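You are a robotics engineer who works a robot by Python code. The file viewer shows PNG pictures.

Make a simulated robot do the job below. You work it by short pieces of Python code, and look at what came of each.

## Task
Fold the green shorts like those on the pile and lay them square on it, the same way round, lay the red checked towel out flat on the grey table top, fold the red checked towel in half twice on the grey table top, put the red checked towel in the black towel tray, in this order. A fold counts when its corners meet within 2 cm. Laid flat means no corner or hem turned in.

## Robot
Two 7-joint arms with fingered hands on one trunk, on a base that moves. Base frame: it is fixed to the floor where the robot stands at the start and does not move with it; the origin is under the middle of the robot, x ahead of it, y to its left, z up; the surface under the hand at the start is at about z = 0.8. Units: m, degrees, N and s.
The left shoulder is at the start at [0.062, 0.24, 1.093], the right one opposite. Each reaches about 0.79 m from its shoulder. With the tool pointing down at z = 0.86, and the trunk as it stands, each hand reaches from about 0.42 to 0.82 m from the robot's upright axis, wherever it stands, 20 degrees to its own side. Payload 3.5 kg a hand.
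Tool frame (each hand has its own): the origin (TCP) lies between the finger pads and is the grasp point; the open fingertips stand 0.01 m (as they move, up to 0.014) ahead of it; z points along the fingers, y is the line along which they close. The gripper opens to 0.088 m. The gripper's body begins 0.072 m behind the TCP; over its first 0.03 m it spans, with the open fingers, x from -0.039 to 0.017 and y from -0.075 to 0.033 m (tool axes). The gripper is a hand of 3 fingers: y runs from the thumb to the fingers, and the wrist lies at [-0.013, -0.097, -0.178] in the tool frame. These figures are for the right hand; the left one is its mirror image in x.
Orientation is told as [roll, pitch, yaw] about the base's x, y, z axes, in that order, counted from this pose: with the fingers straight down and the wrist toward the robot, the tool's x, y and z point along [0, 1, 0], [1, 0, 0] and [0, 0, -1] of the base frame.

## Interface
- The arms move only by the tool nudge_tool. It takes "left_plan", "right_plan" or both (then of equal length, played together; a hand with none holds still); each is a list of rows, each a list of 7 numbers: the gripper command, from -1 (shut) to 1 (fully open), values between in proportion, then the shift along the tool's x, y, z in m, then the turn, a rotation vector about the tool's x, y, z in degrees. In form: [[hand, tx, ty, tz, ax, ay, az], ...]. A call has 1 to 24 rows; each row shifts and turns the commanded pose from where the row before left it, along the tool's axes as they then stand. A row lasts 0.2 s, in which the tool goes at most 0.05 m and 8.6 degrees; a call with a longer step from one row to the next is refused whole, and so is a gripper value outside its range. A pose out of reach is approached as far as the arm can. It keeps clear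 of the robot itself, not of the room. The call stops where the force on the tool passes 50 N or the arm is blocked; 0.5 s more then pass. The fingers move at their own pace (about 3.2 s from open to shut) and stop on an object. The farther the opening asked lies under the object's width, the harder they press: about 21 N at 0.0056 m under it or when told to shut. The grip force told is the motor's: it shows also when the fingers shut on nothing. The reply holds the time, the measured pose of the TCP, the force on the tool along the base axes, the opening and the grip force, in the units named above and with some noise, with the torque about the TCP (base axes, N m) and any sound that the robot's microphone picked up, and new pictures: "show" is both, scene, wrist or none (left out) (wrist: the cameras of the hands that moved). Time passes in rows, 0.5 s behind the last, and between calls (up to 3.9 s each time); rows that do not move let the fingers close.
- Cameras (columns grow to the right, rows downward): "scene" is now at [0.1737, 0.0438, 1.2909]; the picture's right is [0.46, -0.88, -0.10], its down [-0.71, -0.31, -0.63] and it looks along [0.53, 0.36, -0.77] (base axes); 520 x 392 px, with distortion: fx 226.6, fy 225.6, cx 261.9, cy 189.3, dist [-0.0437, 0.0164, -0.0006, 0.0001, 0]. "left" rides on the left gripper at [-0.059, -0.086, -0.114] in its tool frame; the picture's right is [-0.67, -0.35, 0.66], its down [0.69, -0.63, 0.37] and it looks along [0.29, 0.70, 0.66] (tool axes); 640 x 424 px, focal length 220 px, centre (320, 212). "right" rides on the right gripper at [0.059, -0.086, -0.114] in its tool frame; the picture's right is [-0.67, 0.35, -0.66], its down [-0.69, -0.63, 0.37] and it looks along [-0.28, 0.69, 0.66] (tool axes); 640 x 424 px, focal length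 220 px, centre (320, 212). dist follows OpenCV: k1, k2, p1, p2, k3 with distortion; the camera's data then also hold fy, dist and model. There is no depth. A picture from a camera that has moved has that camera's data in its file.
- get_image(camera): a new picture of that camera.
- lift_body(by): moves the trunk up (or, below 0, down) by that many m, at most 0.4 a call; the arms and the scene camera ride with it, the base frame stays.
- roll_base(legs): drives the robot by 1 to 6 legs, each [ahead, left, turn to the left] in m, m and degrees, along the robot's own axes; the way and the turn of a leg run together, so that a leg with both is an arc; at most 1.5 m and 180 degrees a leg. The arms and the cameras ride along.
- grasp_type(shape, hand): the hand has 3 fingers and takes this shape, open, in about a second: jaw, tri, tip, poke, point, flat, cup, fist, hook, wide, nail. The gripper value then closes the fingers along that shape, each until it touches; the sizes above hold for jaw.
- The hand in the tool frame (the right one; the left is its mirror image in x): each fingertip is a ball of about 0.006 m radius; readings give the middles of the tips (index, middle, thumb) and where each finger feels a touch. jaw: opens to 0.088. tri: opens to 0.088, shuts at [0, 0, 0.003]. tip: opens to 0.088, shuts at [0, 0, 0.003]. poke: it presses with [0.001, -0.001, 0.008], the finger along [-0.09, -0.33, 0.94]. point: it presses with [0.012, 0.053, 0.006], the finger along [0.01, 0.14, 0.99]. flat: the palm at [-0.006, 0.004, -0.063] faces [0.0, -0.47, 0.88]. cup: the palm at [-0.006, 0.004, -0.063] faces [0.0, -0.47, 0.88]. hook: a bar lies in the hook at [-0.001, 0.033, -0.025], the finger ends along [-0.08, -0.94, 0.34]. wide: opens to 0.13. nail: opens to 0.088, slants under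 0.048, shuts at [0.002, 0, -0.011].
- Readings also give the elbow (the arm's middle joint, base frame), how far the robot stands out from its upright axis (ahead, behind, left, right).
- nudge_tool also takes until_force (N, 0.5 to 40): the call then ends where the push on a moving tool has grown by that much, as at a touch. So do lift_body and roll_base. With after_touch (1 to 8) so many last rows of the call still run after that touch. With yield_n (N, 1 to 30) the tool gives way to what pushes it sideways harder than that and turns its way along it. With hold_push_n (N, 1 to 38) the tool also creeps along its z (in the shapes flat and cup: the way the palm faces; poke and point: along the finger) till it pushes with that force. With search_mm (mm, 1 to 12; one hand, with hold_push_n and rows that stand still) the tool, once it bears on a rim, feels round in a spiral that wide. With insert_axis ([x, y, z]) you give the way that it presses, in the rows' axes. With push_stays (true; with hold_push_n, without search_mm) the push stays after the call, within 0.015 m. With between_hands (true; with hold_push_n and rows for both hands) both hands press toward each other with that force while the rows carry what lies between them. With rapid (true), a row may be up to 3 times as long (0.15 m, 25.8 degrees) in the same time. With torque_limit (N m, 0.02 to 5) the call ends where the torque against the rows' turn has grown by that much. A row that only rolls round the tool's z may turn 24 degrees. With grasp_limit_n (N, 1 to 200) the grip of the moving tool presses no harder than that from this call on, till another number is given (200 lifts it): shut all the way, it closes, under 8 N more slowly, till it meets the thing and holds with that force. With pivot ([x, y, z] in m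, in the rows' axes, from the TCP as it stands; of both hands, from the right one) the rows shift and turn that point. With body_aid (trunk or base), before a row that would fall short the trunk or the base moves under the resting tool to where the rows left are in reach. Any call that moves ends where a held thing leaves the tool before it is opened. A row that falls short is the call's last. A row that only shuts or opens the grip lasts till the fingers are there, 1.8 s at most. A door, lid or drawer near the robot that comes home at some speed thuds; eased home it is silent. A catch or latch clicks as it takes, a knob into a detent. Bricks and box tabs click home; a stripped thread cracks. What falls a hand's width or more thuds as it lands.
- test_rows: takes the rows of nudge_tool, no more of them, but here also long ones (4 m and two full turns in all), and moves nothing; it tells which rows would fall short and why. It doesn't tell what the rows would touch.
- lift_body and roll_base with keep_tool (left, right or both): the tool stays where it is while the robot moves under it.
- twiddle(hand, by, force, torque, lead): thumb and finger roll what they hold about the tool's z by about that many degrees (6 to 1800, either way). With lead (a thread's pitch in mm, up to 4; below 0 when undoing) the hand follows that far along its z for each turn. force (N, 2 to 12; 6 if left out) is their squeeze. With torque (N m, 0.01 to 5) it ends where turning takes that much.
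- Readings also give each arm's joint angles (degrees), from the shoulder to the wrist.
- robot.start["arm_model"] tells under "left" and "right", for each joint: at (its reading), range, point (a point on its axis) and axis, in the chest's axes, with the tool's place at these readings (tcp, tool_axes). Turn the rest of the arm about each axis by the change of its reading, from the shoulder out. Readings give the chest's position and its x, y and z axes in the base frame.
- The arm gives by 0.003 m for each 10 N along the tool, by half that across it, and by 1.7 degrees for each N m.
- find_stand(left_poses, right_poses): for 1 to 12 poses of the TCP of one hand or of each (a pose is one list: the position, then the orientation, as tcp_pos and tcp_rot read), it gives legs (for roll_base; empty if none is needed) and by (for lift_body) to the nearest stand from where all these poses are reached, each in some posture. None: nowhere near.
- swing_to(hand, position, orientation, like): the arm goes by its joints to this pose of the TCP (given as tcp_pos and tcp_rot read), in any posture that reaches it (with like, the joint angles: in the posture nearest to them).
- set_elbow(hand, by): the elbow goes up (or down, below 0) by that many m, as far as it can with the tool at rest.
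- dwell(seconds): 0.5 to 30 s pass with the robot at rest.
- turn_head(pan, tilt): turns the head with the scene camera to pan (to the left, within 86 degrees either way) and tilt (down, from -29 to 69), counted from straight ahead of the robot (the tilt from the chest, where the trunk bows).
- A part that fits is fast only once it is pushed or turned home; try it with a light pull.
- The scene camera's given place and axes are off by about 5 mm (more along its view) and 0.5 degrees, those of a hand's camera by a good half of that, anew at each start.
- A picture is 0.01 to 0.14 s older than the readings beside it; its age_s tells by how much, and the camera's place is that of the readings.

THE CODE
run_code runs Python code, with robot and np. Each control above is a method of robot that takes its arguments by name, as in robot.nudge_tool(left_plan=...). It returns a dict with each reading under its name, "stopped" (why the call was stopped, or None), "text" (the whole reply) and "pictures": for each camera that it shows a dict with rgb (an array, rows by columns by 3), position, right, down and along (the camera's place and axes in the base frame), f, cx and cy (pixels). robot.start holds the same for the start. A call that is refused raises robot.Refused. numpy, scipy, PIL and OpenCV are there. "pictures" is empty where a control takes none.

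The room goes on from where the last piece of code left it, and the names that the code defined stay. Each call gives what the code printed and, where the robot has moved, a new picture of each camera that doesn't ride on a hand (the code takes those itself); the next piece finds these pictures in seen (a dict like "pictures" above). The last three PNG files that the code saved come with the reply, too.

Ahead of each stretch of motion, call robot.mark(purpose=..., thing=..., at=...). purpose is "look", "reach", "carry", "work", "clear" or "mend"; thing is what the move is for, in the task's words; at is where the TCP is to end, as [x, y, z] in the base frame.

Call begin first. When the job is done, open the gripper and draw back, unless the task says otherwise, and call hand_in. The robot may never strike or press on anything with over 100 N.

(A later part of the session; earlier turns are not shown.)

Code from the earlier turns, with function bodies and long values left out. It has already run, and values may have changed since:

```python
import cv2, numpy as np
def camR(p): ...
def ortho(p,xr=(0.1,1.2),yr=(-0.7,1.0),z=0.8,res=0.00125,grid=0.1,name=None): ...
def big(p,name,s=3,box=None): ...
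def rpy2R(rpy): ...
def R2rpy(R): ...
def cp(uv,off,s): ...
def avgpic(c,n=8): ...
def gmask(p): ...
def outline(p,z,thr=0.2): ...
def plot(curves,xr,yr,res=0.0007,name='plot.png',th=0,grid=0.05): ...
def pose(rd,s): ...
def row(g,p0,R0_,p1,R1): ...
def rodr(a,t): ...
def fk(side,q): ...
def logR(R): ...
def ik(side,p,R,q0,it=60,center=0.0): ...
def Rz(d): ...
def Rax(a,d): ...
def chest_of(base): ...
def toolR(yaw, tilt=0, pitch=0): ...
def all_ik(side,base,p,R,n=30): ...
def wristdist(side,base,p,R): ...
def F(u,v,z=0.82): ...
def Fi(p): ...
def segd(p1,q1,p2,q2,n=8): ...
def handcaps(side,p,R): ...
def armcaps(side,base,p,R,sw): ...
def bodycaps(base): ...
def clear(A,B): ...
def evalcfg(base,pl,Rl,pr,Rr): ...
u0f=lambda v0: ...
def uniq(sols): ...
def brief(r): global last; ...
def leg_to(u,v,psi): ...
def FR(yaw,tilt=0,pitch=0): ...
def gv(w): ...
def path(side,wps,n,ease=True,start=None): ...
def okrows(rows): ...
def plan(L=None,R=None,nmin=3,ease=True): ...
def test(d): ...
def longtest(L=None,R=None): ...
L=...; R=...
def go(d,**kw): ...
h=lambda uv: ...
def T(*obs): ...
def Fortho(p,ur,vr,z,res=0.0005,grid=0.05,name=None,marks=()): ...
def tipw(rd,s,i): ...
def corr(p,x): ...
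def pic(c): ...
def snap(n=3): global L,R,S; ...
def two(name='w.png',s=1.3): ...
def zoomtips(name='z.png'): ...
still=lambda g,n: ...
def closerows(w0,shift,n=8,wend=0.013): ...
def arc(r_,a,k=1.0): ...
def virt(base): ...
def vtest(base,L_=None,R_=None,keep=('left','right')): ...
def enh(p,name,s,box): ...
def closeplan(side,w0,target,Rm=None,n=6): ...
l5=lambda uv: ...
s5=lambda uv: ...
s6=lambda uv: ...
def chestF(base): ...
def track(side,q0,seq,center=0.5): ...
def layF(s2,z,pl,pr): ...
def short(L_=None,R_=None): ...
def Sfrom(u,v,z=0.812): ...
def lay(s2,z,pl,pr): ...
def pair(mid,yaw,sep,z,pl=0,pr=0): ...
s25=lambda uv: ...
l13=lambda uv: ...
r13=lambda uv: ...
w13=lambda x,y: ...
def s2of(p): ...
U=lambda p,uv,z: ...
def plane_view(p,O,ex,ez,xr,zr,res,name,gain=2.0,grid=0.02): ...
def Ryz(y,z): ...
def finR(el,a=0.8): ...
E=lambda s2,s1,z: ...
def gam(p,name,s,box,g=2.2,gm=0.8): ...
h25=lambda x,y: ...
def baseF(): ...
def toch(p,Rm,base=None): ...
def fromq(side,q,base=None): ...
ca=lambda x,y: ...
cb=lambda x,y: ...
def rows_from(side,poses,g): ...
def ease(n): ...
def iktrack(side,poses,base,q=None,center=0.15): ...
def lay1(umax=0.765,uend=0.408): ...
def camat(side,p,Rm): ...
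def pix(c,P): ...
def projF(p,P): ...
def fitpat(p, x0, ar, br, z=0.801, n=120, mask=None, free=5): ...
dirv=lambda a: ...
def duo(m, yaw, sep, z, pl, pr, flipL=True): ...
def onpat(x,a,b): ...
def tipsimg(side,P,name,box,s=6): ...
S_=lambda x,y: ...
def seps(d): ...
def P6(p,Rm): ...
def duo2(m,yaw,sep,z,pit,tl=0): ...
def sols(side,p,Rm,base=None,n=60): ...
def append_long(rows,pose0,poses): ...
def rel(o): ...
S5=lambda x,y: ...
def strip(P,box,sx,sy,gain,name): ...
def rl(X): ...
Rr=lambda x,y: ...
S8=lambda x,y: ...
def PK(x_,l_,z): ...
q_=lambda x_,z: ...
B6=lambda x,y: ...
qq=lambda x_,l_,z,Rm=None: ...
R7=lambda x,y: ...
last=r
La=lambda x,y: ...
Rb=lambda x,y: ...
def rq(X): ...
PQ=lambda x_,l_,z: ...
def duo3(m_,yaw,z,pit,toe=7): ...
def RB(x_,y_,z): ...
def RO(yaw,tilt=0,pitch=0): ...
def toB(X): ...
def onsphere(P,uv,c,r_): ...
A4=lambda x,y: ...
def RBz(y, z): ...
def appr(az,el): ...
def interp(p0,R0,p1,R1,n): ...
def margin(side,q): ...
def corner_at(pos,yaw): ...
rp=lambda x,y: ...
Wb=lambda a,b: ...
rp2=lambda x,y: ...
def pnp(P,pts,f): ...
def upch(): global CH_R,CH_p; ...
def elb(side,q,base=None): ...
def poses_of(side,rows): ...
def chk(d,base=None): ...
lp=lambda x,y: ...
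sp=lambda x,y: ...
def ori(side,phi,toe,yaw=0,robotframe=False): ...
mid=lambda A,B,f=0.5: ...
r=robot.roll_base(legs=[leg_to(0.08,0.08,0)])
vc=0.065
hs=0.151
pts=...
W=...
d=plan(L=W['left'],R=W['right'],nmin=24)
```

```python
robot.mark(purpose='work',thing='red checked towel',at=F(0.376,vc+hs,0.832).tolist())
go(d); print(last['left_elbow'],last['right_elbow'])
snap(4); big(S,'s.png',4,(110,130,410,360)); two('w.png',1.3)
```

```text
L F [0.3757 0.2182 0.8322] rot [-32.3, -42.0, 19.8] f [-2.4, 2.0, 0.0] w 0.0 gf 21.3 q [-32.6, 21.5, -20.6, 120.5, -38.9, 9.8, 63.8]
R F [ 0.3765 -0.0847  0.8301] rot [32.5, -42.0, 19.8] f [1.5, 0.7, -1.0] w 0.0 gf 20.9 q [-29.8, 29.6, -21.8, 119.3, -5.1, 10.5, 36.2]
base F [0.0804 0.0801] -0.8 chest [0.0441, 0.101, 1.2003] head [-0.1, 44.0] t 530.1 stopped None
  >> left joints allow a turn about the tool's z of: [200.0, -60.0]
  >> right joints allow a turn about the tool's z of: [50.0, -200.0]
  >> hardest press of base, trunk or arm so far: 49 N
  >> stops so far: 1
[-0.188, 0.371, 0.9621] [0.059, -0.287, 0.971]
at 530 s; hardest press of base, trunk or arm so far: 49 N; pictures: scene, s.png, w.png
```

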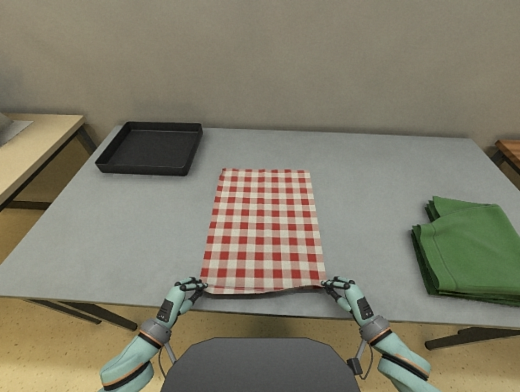

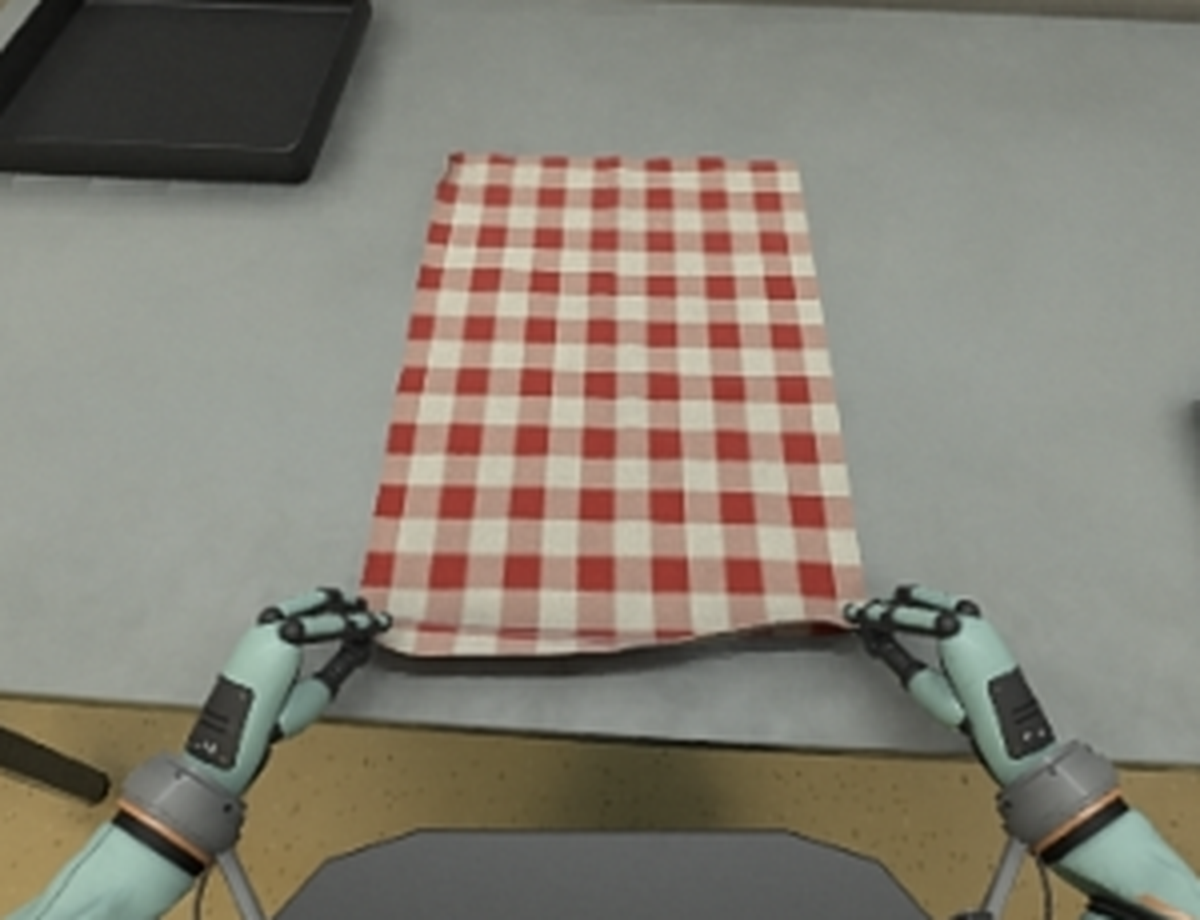

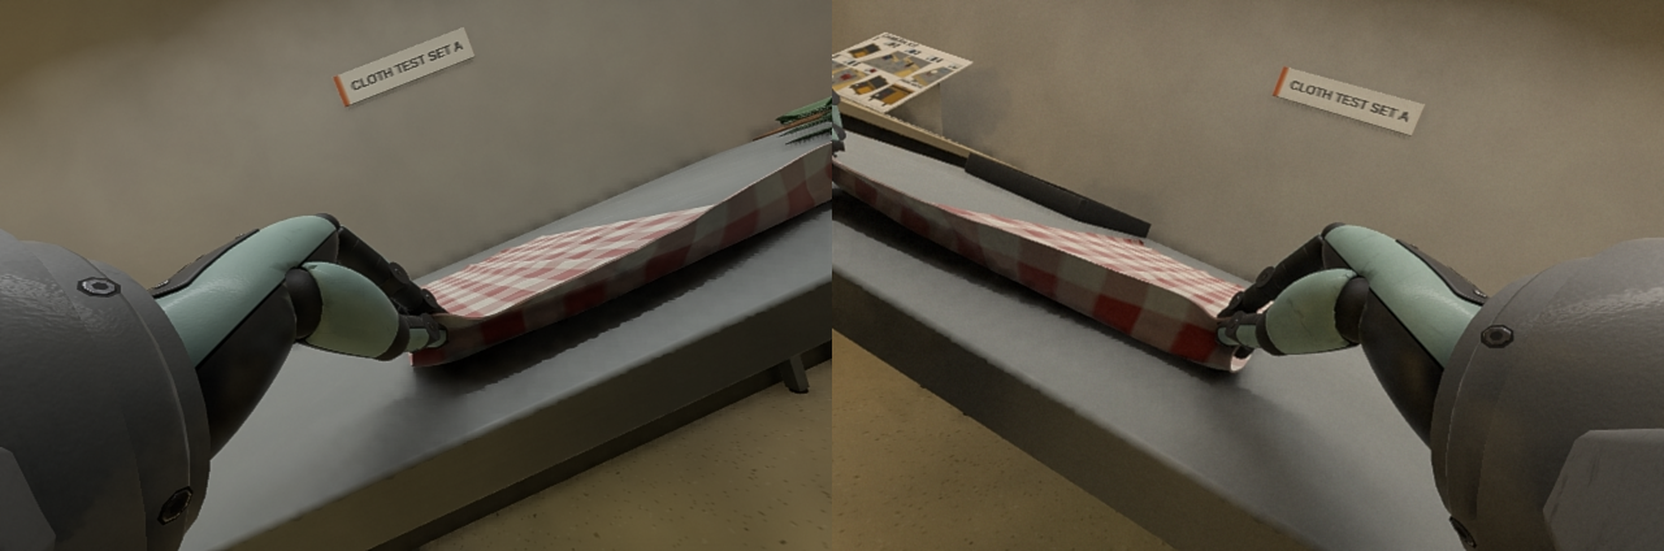

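```python
snap(8); gam(S,'a.png',16,(210,158,270,198),g=1.4); gam(R,'b.png',12,(195,160,265,205),g=1.8); gam(L,'c.png',12,(385,160,465,215),g=1.8)
print(U(S,(309.5,170.5),0.801),U(S,(222.5,169),0.801))
```

```text
[ 0.8079 -0.113   0.801 ] [0.8181 0.2178 0.801 ]
at 530 s; hardest press of base, trunk or arm so far: 49 N; pictures: a.png, b.png, c.png
```

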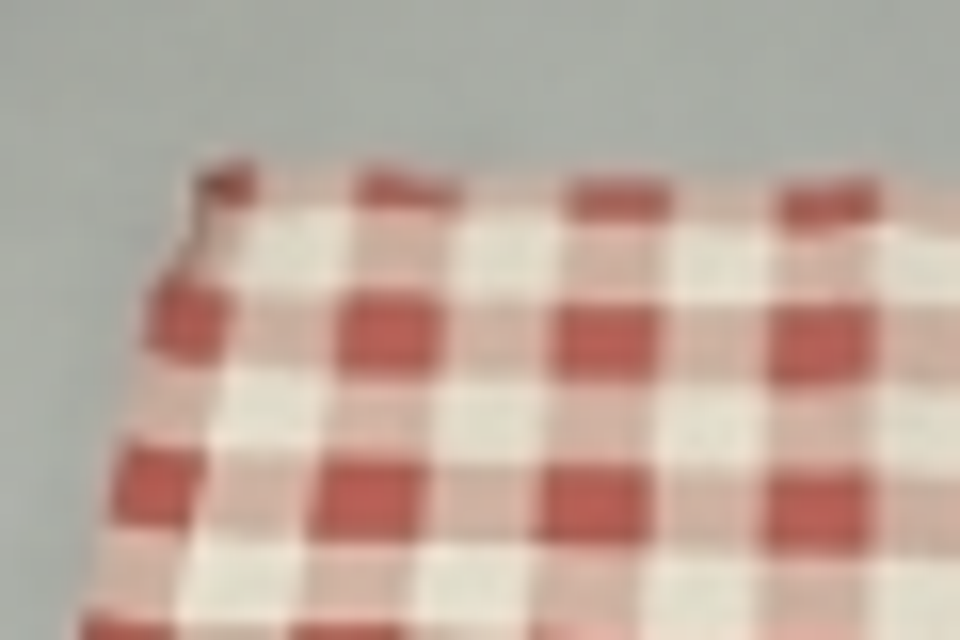

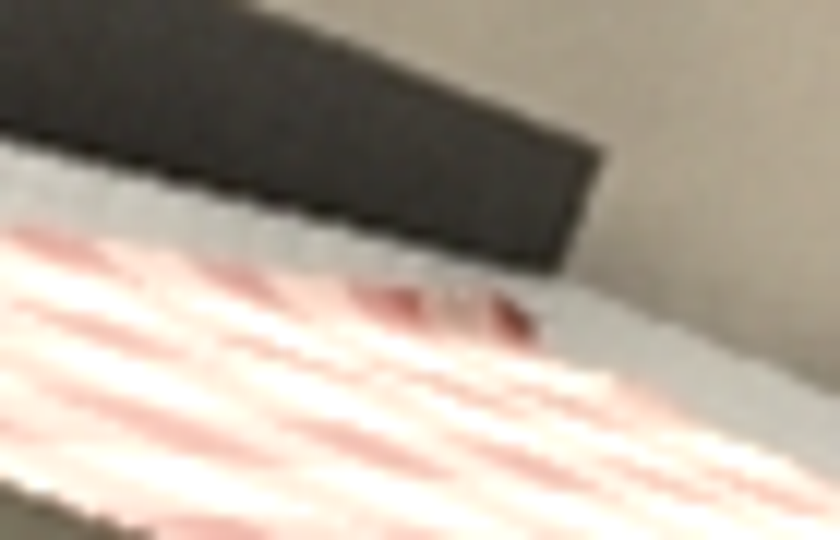

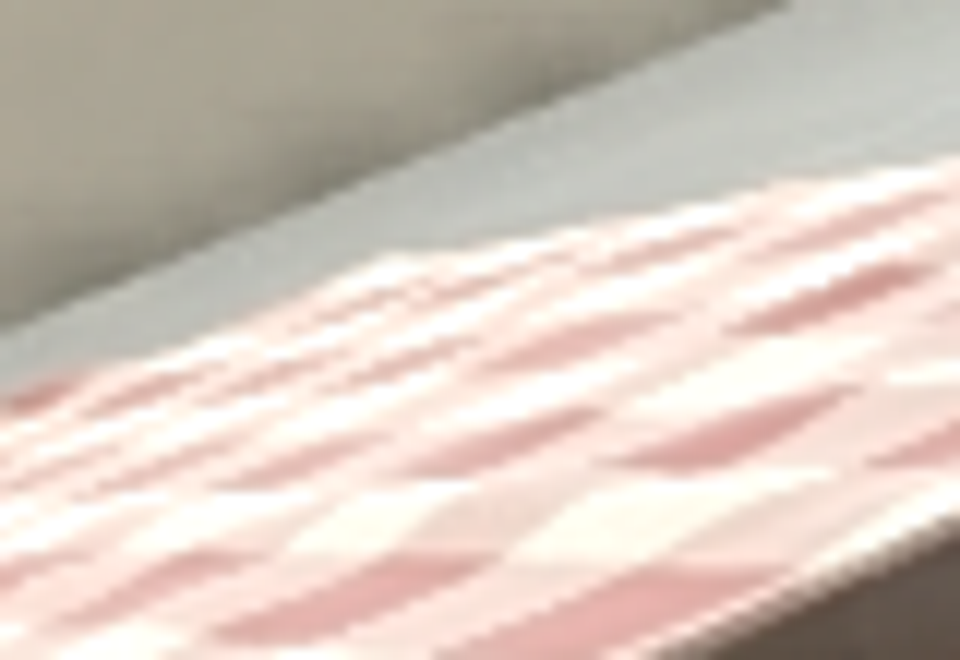

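```python
d={}
for s,sg in (('left',1),('right',-1)):
    v0=vc+sg*(hs+0.002); u0=0.357 if s=='left' else 0.353
    A=(F(u0,v0,0.826),ori(s,50,32))
    rows=path(s,[(1,*A,-1)],4)+[[gv(0.02),0,0,0,0,0,0]]
    Bp=(F(u0-0.026,v0+sg*0.026,0.826),ori(s,50,32))
    rows+=path(s,[(1,*Bp,gv(0.02))],4,start=A)
    rows+=path(s,[(0.35,F(u0-0.012,v0+sg*0.055,0.88),ori(s,42,25),gv(0.036)),(1,F(0.48,v0+sg*0.045,0.93),ori(s,15,5),gv(0.036))],9,start=Bp)
    d[s+'_plan']=rows; print(okrows(rows))
test(d); chk(d)
robot.mark(purpose='clear',thing='red checked towel',at=F(0.48,vc+hs+0.047,0.93).tolist())
go(d); print(last['left_elbow'],last['right_elbow'])
snap(6); big(S,'s.png',4,(110,130,410,360)); two('w.png',1.3)
```

```text
True
True
18 rows: ['left hand would fall short: row 14, 15, 16, 17, 18 (row 14: joint 4 at its end (1 is at the shoulder); short by 0.004 m and 1.0 degrees; another posture of the arm reaches the last pose; with body_aid the robot looks for a place from which the rows are in reach)', 'right hand would fall short: row 15, 16, 17, 18 (row 15: joint 4 at its end (1 is at the shoulder); short by 0.023 m and 6.0 degrees; another posture of the arm reaches the last pose; with body_aid the robot looks for a place from which the rows are in reach)']
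left ikerr 0.0495 margin 1.0 min elbow z 0.932 end q [5, 30, -19, 141, 33, -98, 69] end elbow F [0.15 0.46 0.93]
right ikerr 0.0342 margin 1.0 min elbow z 0.927 end q [3, 28, -13, 140, 37, -95, 61] end elbow F [ 0.13 -0.3   0.93]
L F [0.3661 0.2794 0.8991] rot [-18.6, -33.9, 18.7] f [-1.2, 3.3, -0.3] w 0.0356 gf 0.1 q [-35.8, 41.0, -18.9, 143.8, -19.6, -26.4, 70.9]
R F [ 0.3701 -0.1471  0.9028] rot [17.5, -32.9, 20.9] f [0.3, -0.7, -1.3] w 0.0352 gf 0.1 q [-36.7, 37.8, -10.6, 143.4, 4.9, -24.6, 48.0]
base F [0.0804 0.0801] -0.8 chest [0.0443, 0.1012, 1.1991] head [-0.1, 44.0] t 534.6 stopped None
  >> left hand out of reach, approached as far as the arm can: row 14 (row 14: joint 4 at its end (1 is at the shoulder); short by 0.004 m and 1.0 degrees)
  >> left joints allow a turn about the tool's z of: [180.0, 0.0]
  >> right joints allow a turn about the tool's z of: [0.0, -190.0]
  >> hardest press of base, trunk or arm so far: 49 N
  >> stops so far: 1
[-0.215, 0.455, 1.016] [0.051, -0.329, 1.012]
at 535 s; hardest press of base, trunk or arm so far: 49 N; pictures: scene, s.png, w.png
```

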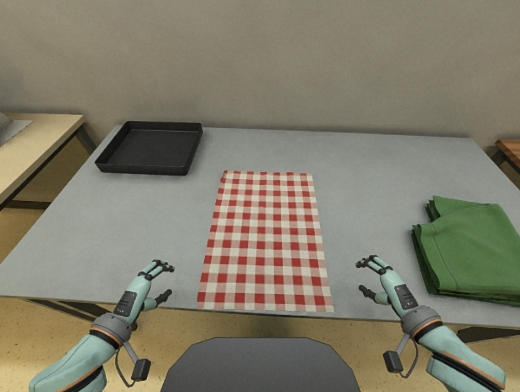

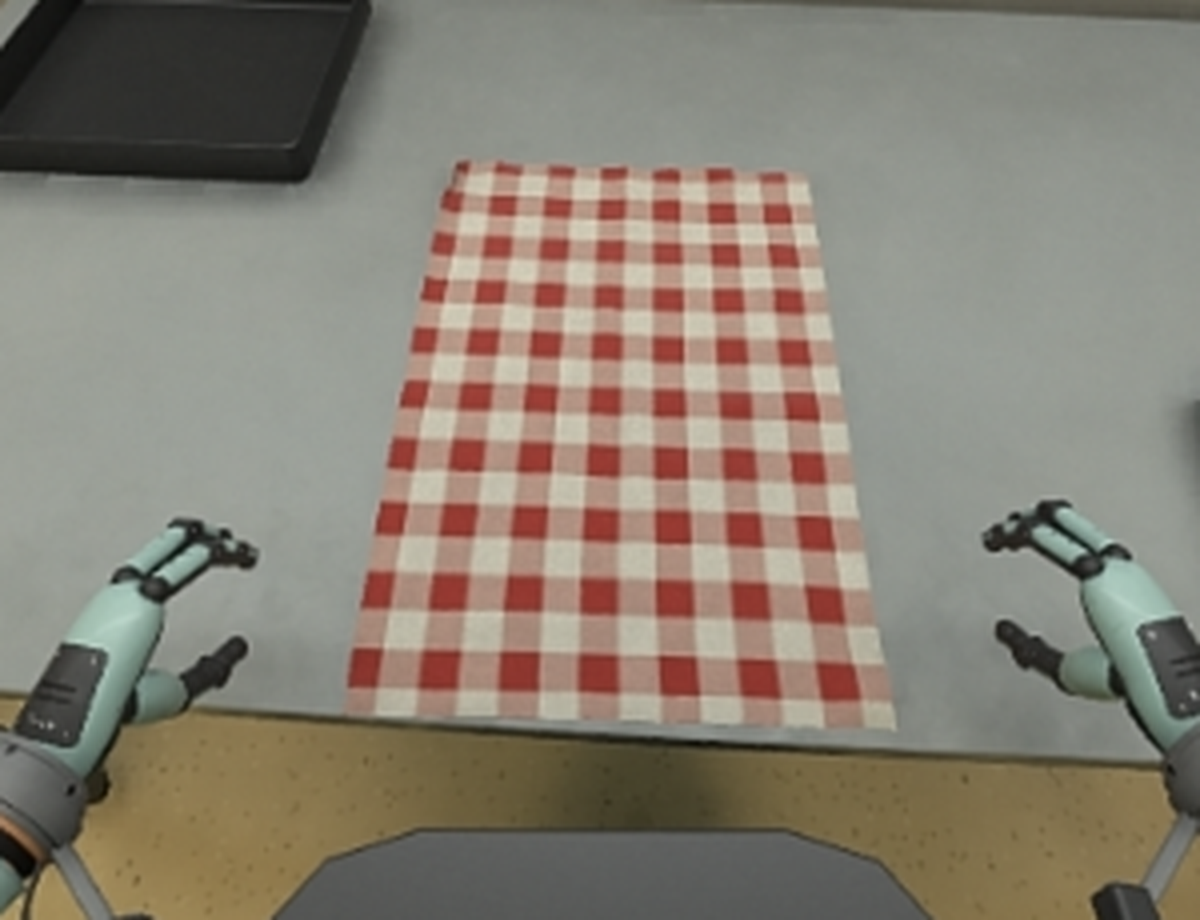

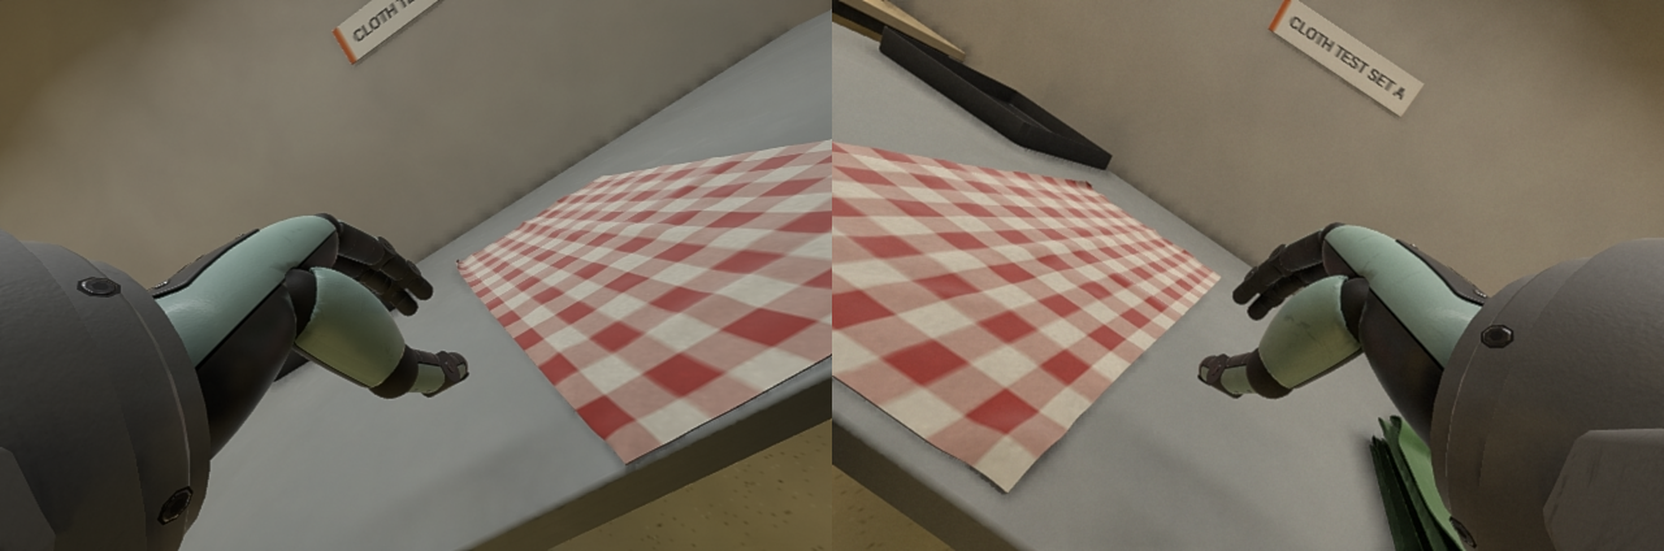

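```python
snap(10); gam(S,'a.png',16,(210,160,270,200),g=1.4); gam(R,'b.png',16,(160,125,220,165),g=1.6); gam(L,'c.png',16,(340,180,400,220),g=1.6)
# centre
for z in (0.801,):
    print([U(S,uv,z).round(4) for uv in [(196.3,308),(333.8,311.5),(311.5,173),(224.5,170)]])
```

```text
[array([0.3317, 0.2335, 0.801 ]), array([ 0.3202, -0.1007,  0.801 ]), array([ 0.7925, -0.1179,  0.801 ]), array([0.8105, 0.2093, 0.801 ])]
at 535 s; hardest press of base, trunk or arm so far: 49 N; pictures: a.png, b.png, c.png
```

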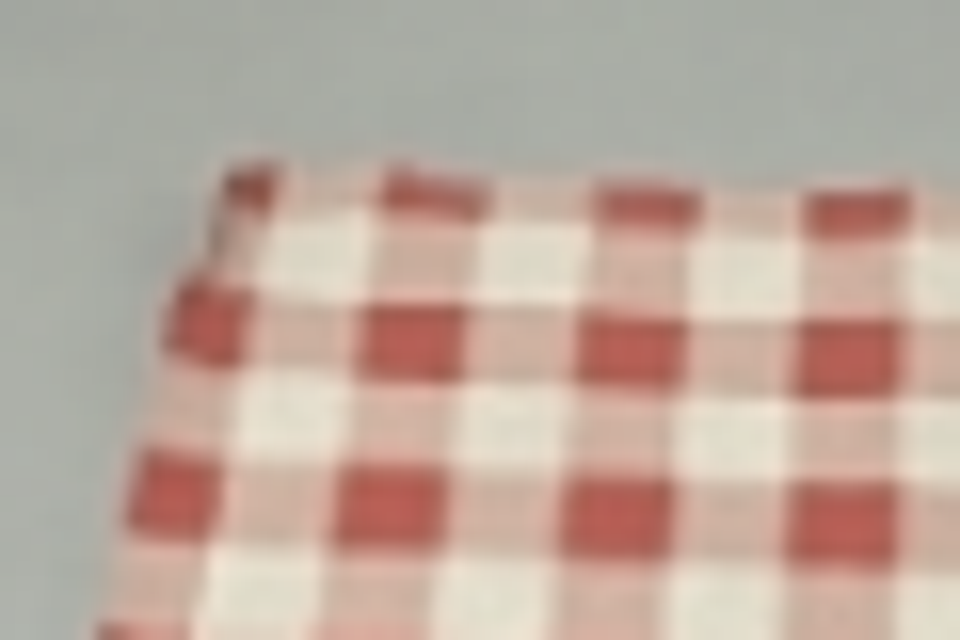

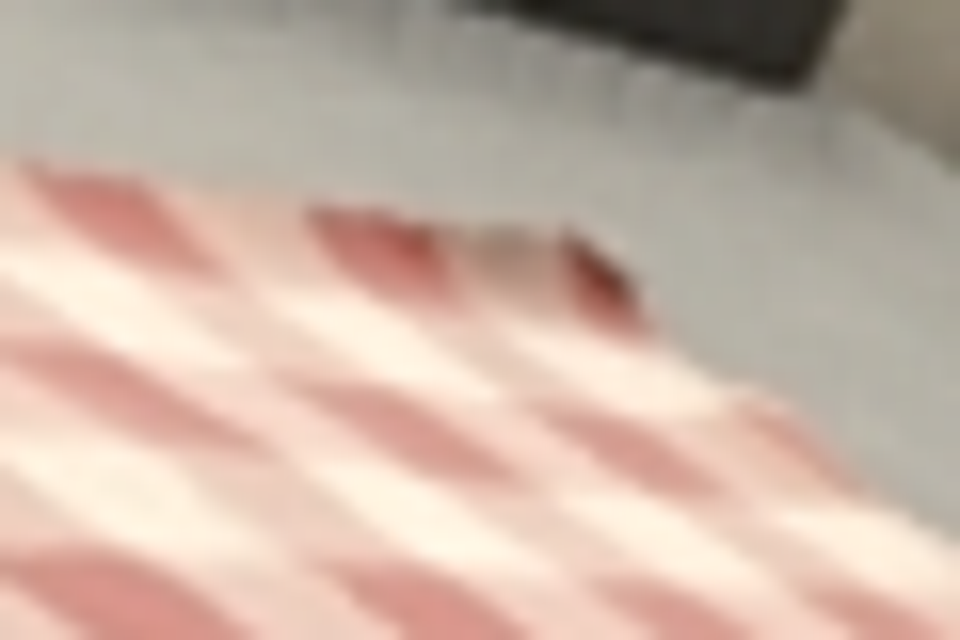

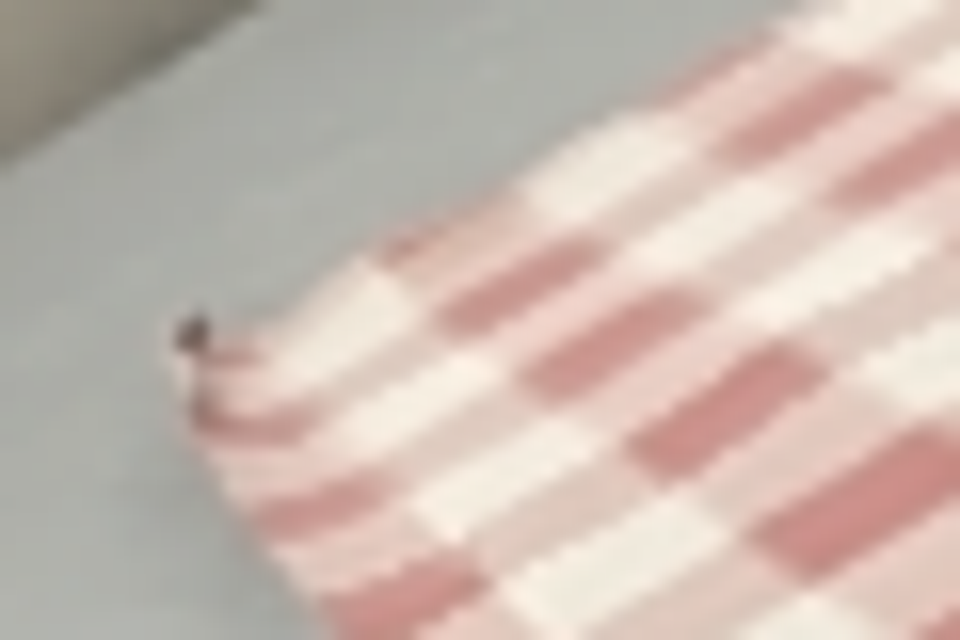

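```python
for P_,ar,br in ((S,(-9,9),(-6.3,6.3)),(S,(-3,3),(-6.3,6.3)),(L,(-4,6),(-6.3,6.3)),(R,(-4,6),(-6.3,6.3))):
    x,c_=fitpat(P_,(0.5635,0.056,177.7,0.0247,-0.0246),ar,br); print(x.round(4),round(c_,3),'far-left',onpat(x,-9.63,-6.78).round(4),'mid',onpat(x,0,-5.3).round(4),onpat(x,0,5.3).round(4))
print(last['left_fingertips'],last['right_fingertips'])
```

```text
[  0.5624   0.0609 177.6898   0.0247  -0.0248] 0.936 far-left [0.807  0.2191] mid [0.5677 0.192 ] [ 0.5572 -0.0703]
[  0.5621   0.0612 177.2888   0.0247  -0.0248] 0.945 far-left [0.8078 0.2176] mid [0.5683 0.1923] [ 0.5559 -0.0698]
[  0.5645   0.0579 177.4728   0.025   -0.025 ] 0.923 far-left [0.8125 0.2168] mid [0.5704 0.1904] [ 0.5587 -0.0746]
[  0.5615   0.0615 177.4579   0.0246  -0.0247] 0.912 far-left [0.806  0.2185] mid [0.5673 0.1924] [ 0.5557 -0.0695]
[[-0.0054, 0.0243, 0.0032], [0.0098, 0.0242, 0.0034], [0.0005, -0.0251, 0.0029]] [[0.0053, 0.0243, 0.0033], [-0.0089, 0.0243, 0.0026], [0.0004, -0.0242, 0.0025]]
at 535 s; hardest press of base, trunk or arm so far: 49 N; pictures: none, as the robot has not moved
```

```python
xf=np.array([0.5622,0.061,177.5,0.0247,-0.0247]); g0=gv(0.0356)
mL,mR=onpat(xf,0,-5.27),onpat(xf,0,5.27); print(mL,mR)
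d=plan(L=[(0.3,F(0.47,0.25,0.925),ori('left',28,10),g0),(1,F(0.762,0.168,0.955),FR(-2.5,0,3),g0)],R=[(0.5,F(0.46,-0.115,0.925),ori('right',26,10),g0),(1,F(mR[0],mR[1],0.97),FR(-2.5,0,0),g0)],nmin=14)
def safe(d,zmin=0.92):
    t=robot.test_rows(**d); ok='every row is in reach' in t['text']
    if not ok: print([l for l in t['text'].split('\n') if 'fingertips' not in l])
    for k,rows in d.items():
        s=k[:-5]; tr=iktrack(s,poses_of(s,rows),baseF(),center=0.05); E=np.array([elb(s,t[0]) for t in tr])
        over=E[:,0]>0.316+0.066*E[:,1]-0.08; zl=E[over,2].min() if over.any() else 9
        print(s,len(rows),'ikerr',max(t[1] for t in tr),'margin',min(margin(s,t[0]) for t in tr),'elbow z over table',round(zl,3),'min',E[:,2].min().round(3),'end q',tr[-1][0].astype(int).tolist())
        ok&=bool(okrows(rows)) and zl>=zmin
    print('SAFE' if ok else 'NOT SAFE'); return ok
if safe(d):
    robot.mark(purpose='reach',thing='red checked towel',at=F(0.773,0.202,0.811).tolist())
    go(d); print(last['left_elbow'],last['right_elbow'])
    if min(last['left_elbow'][2],last['right_elbow'][2])>1.03:
        r=robot.lift_body(by=-0.10); brief(r); upch(); print(last['left_elbow'],last['right_elbow'])
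    snap(6); big(S,'s.png',4,(110,110,410,340)); two('w.png',1.3)
```

```text
[0.5679 0.191 ] [ 0.5565 -0.069 ]
['left hand would fall short: row 1, 2, 3, 4, 5, 6, 7, 8, 9, 10, 11, 12, 13, 14 (row 1: joint 4 at its end (1 is at the shoulder); short by 0.006 m and 1.0 degrees; another posture of the arm reaches the last pose; with body_aid the robot looks for a place from which the rows are in reach)']
left 14 ikerr 0.0179 margin 1.0 elbow z over table 0.956 min 0.929 end q [64, 15, -25, 59, 42, -84, 55]
right 14 ikerr 0.0124 margin 1.0 elbow z over table 0.927 min 0.915 end q [32, 6, -11, 119, 52, -139, 74]
NOT SAFE
at 535 s; hardest press of base, trunk or arm so far: 49 N; pictures: scene
```

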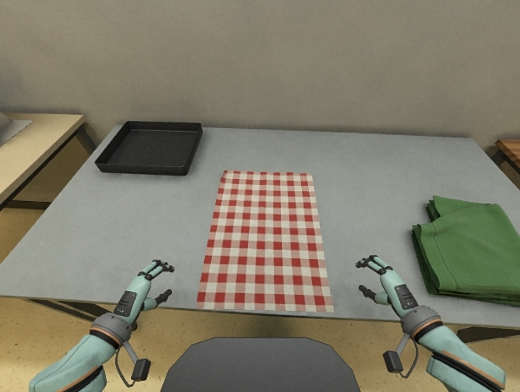

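```python
d=plan(L=[(0.3,F(0.475,0.265,0.89),ori('left',32,16),g0),(0.65,F(0.63,0.21,0.92),ori('left',16,6),g0),(1,F(0.762,0.168,0.955),FR(-2.5,0,3),g0)],R=[(0.5,F(0.475,-0.125,0.895),ori('right',30,14),g0),(1,F(mR[0],mR[1],0.96),FR(-2.5,0,0),g0)],nmin=14)
if safe(d):
    robot.mark(purpose='reach',thing='red checked towel',at=F(0.773,0.202,0.811).tolist())
    go(d); print(last['left_elbow'],last['right_elbow'])
    if min(last['left_elbow'][2],last['right_elbow'][2])>1.05:
        r=robot.lift_body(by=-0.10); brief(r); upch(); print(last['left_elbow'],last['right_elbow'])
    snap(6); big(S,'s.png',2.4); two('w.png',1.3)
```

```text
left 14 ikerr 0.0 margin 2.0 elbow z over table 0.971 min 0.949 end q [65, 17, -30, 59, 46, -83, 57]
right 14 ikerr 0.0 margin 1.0 elbow z over table 0.928 min 0.921 end q [31, 10, -14, 118, 52, -135, 76]
SAFE
L F [0.7623 0.1692 0.9546] rot [0.4, -3.0, 17.7] f [-0.6, 3.0, 0.5] w 0.0356 gf 0.1 q [63.9, 15.5, -26.1, 59.9, 43.1, -84.9, 56.2]
R F [ 0.5565 -0.07    0.9603] rot [0.2, -0.2, 17.3] f [0.4, -0.1, -2.5] w 0.0352 gf 0.1 q [31.6, 12.4, -14.9, 119.5, 54.5, -135.4, 78.7]
base F [0.0804 0.0801] -0.8 chest [0.0481, 0.1024, 1.1999] head [-0.1, 44.0] t 538.4 stopped None
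  >> left joints allow a turn about the tool's z of: [60.0, -50.0]
  >> right joints allow a turn about the tool's z of: [50.0, -160.0]
  >> hardest press of base, trunk or arm so far: 49 N
  >> stops so far: 1
[0.274, 0.445, 1.073] [0.335, -0.093, 0.946]
at 538 s; hardest press of base, trunk or arm so far: 49 N; pictures: scene, s.png, w.png
```

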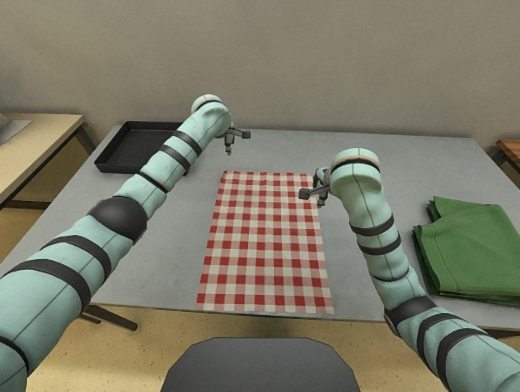

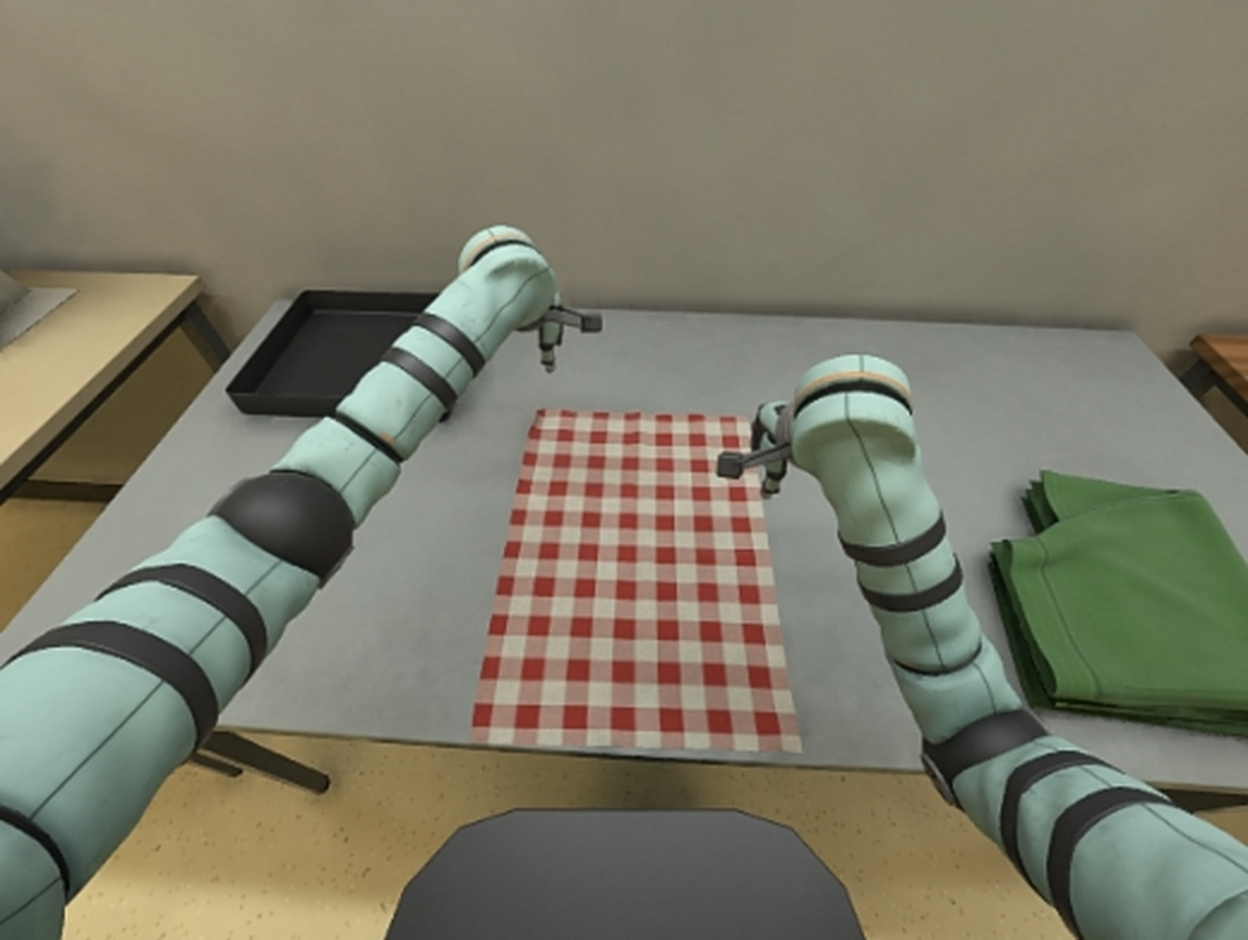

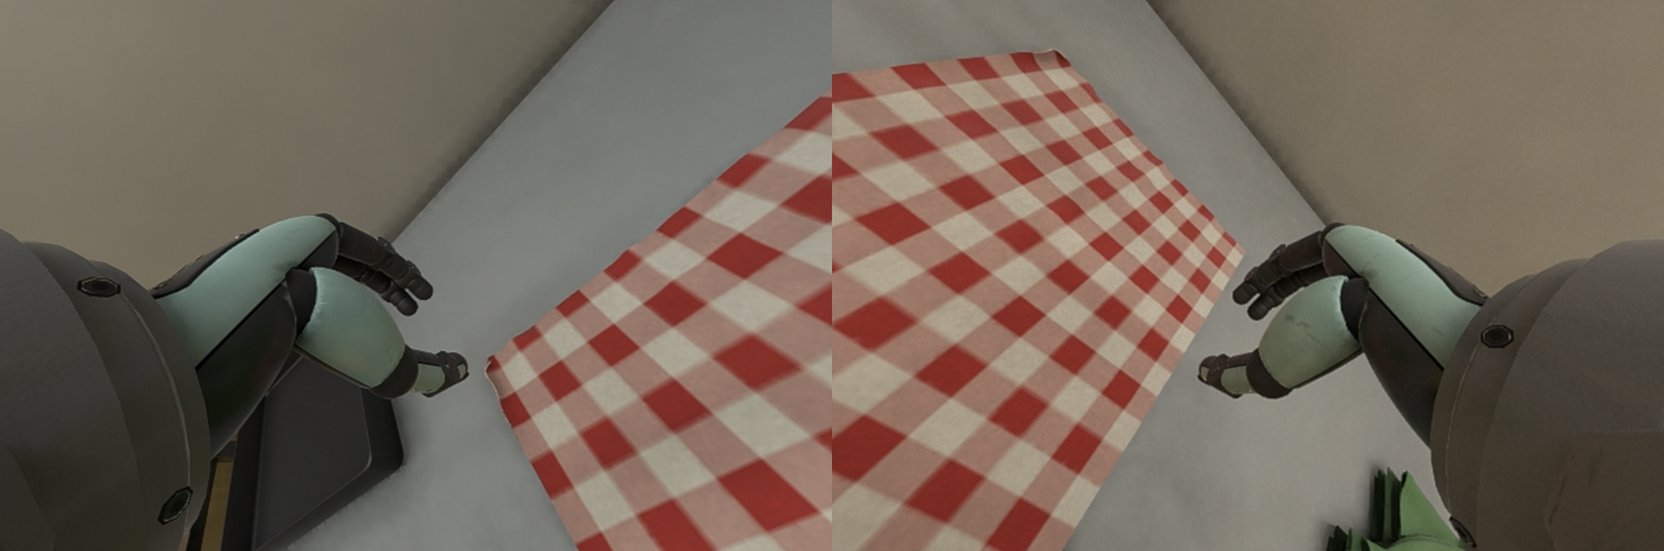

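```python
gam(L,'b.png',10,(350,250,430,330),g=1.5)
r=robot.set_elbow(hand='right',by=0.17); brief(r); print(last['right_elbow'])
if min(last['left_elbow'][2],last['right_elbow'][2])>1.03:
    r=robot.lift_body(by=-0.055); brief(r); upch(); print(last['left_elbow'],last['right_elbow'])
snap(6); big(S,'s.png',2.4); gam(L,'a.png',10,(335,235,425,325),g=1.5)
```

```text
L F [0.762  0.1689 0.9548] rot [0.4, -3.0, 17.7] f [0.0, 3.3, 1.9] w 0.0356 gf 0.2 q [63.8, 15.6, -26.0, 60.4, 43.2, -85.3, 56.4]
R F [ 0.5568 -0.0703  0.96  ] rot [0.1, -0.2, 17.2] f [-0.2, -0.3, -1.8] w 0.0352 gf 0.1 q [59.6, 53.3, -57.1, 121.0, 71.3, -105.0, 109.7]
base F [0.0804 0.0801] -0.8 chest [0.0487, 0.1021, 1.1992] head [-0.1, 44.0] t 539.9 stopped None
  >> hardest press of base, trunk or arm so far: 49 N
  >> stops so far: 1
[0.449, -0.205, 1.12]
L F [0.7615 0.1694 0.9016] rot [0.3, -2.9, 17.6] f [-0.4, 2.1, -1.6] w 0.0356 gf 0.1 q [60.9, 6.2, -7.1, 68.2, 30.9, -94.1, 48.4]
R F [ 0.5564 -0.0701  0.9055] rot [0.0, -0.4, 17.3] f [0.0, 0.1, -1.1] w 0.0352 gf 0.1 q [60.5, 54.3, -54.6, 125.4, 72.9, -109.8, 113.0]
base F [0.0805 0.0801] -0.8 chest [0.0654, 0.1079, 1.1428] head [-0.1, 44.0] t 541.2 stopped None
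  >> hardest press of base, trunk or arm so far: 49 N
  >> stops so far: 1
[0.282, 0.411, 0.976] [0.463, -0.204, 1.055]
at 541 s; hardest press of base, trunk or arm so far: 49 N; pictures: scene, b.png, s.png, a.png
```

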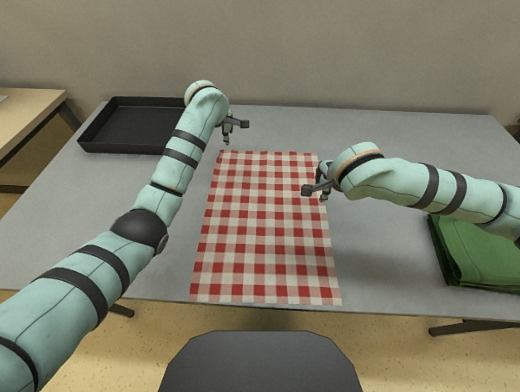

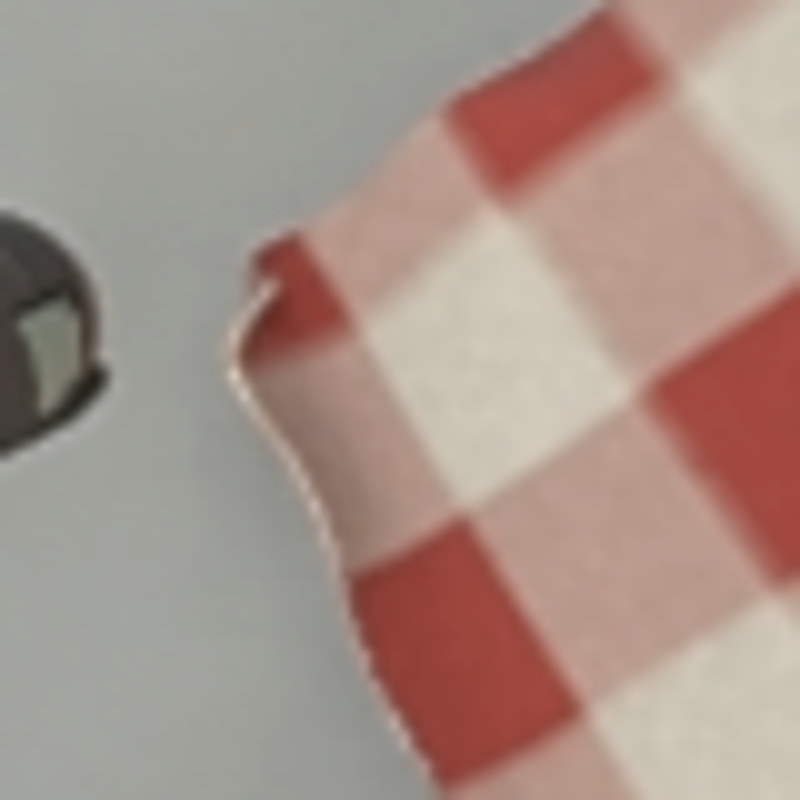

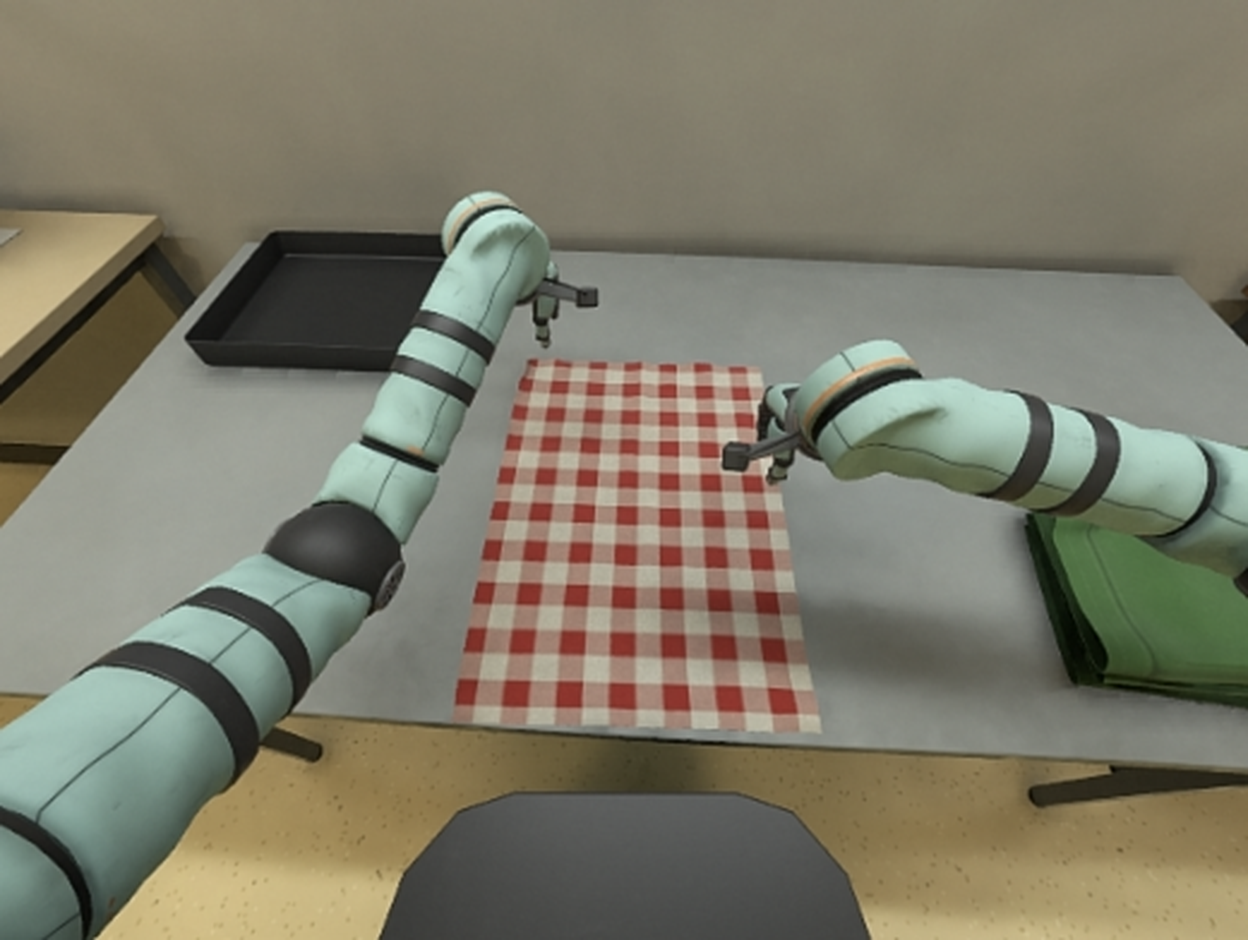

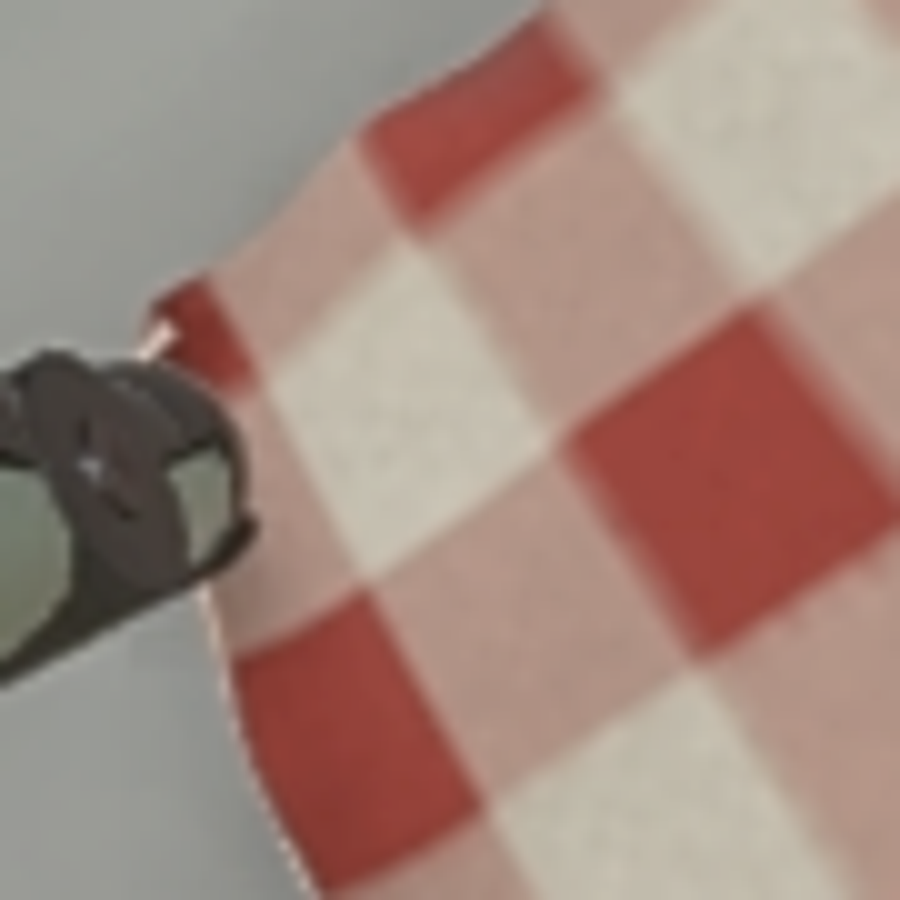

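```python
r=robot.set_elbow(hand='left',by=0.12); brief(r); print(last['left_elbow'])
x,c_=fitpat(L,xf,(-9,-4),(-5.5,3)); print(x.round(4),c_,onpat(x,-9.63,-6.78))
Rm=FR(-2.5,0,0)
d=plan(L=[(0.45,F(0.770,0.171,0.828),Rm,g0),(0.62,F(0.771,0.180,0.8150),Rm,g0),(1,F(0.772,0.2075,0.8140),Rm,g0)],nmin=12)
if safe(d):
    robot.mark(purpose='work',thing='red checked towel',at=F(0.772,0.2075,0.811).tolist())
    go(d)
    r=robot.nudge_tool(left_plan=still(g0,6),hold_push_n=6); brief(r)
    snap(4); gam(L,'a.png',7,(290,190,420,320),g=1.5)
```

```text
L F [0.7621 0.1691 0.9   ] rot [0.1, -3.0, 17.6] f [-2.1, 3.4, -0.6] w 0.0356 gf 0.0 q [81.6, 35.4, -68.1, 69.3, 67.4, -72.2, 77.4]
R F [ 0.5565 -0.0698  0.9049] rot [-0.1, -0.3, 17.3] f [-0.6, -0.2, -1.3] w 0.0352 gf 0.1 q [60.5, 54.3, -54.6, 125.4, 72.9, -109.8, 113.0]
base F [0.0804 0.0801] -0.8 chest [0.0657, 0.1082, 1.1427] head [-0.1, 44.0] t 542.8 stopped None
  >> hardest press of base, trunk or arm so far: 49 N
  >> stops so far: 1
[0.289, 0.516, 1.098]
[  0.5609   0.0617 176.8589   0.025   -0.0248] 0.9487814956600239 [0.8102 0.2163]
left 12 ikerr 0.0 margin 50.0 elbow z over table 1.051 min 1.051 end q [74, 31, -66, 55, 63, -60, 63]
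SAFE
L F [0.7718 0.2074 0.815 ] rot [0.1, 0.0, 17.5] f [1.4, 3.5, -0.1] w 0.0356 gf 0.0 q [74.7, 31.9, -68.2, 56.8, 64.2, -60.0, 65.6]
R F [ 0.5565 -0.0698  0.9049] rot [-0.1, -0.3, 17.3] f [-0.5, -0.3, -1.5] w 0.0352 gf 0.1 q [60.5, 54.3, -54.7, 125.4, 72.8, -109.8, 113.0]
base F [0.0804 0.0801] -0.8 chest [0.0657, 0.1083, 1.1429] head [-0.1, 44.0] t 546.3 stopped None
  >> left joints allow a turn about the tool's z of: [50.0, -50.0]
  >> hardest press of base, trunk or arm so far: 49 N
  >> stops so far: 1
L F [0.7718 0.2075 0.8105] rot [0.1, -0.1, 17.5] f [1.3, 3.8, 5.0] w 0.036 gf 0.1 q [74.4, 31.3, -68.2, 55.6, 63.7, -59.2, 65.0]
R F [ 0.5558 -0.0698  0.9051] rot [-0.1, -0.3, 17.3] f [-0.3, -0.4, -1.4] w 0.0352 gf 0.0 q [60.5, 54.3, -54.7, 125.3, 72.8, -109.7, 112.9]
base F [0.0804 0.0801] -0.8 chest [0.0647, 0.1079, 1.143] head [-0.1, 44.0] t 547.6 stopped None
  >> left_mean force: [1.46, 2.88, 2.27]
  >> right_mean force: [-0.47, -0.34, -1.44]
  >> left joints allow a turn about the tool's z of: [50.0, -50.0]
  >> hardest press of base, trunk or arm so far: 49 N
  >> stops so far: 1
at 548 s; hardest press of base, trunk or arm so far: 49 N; pictures: scene, a.png
```

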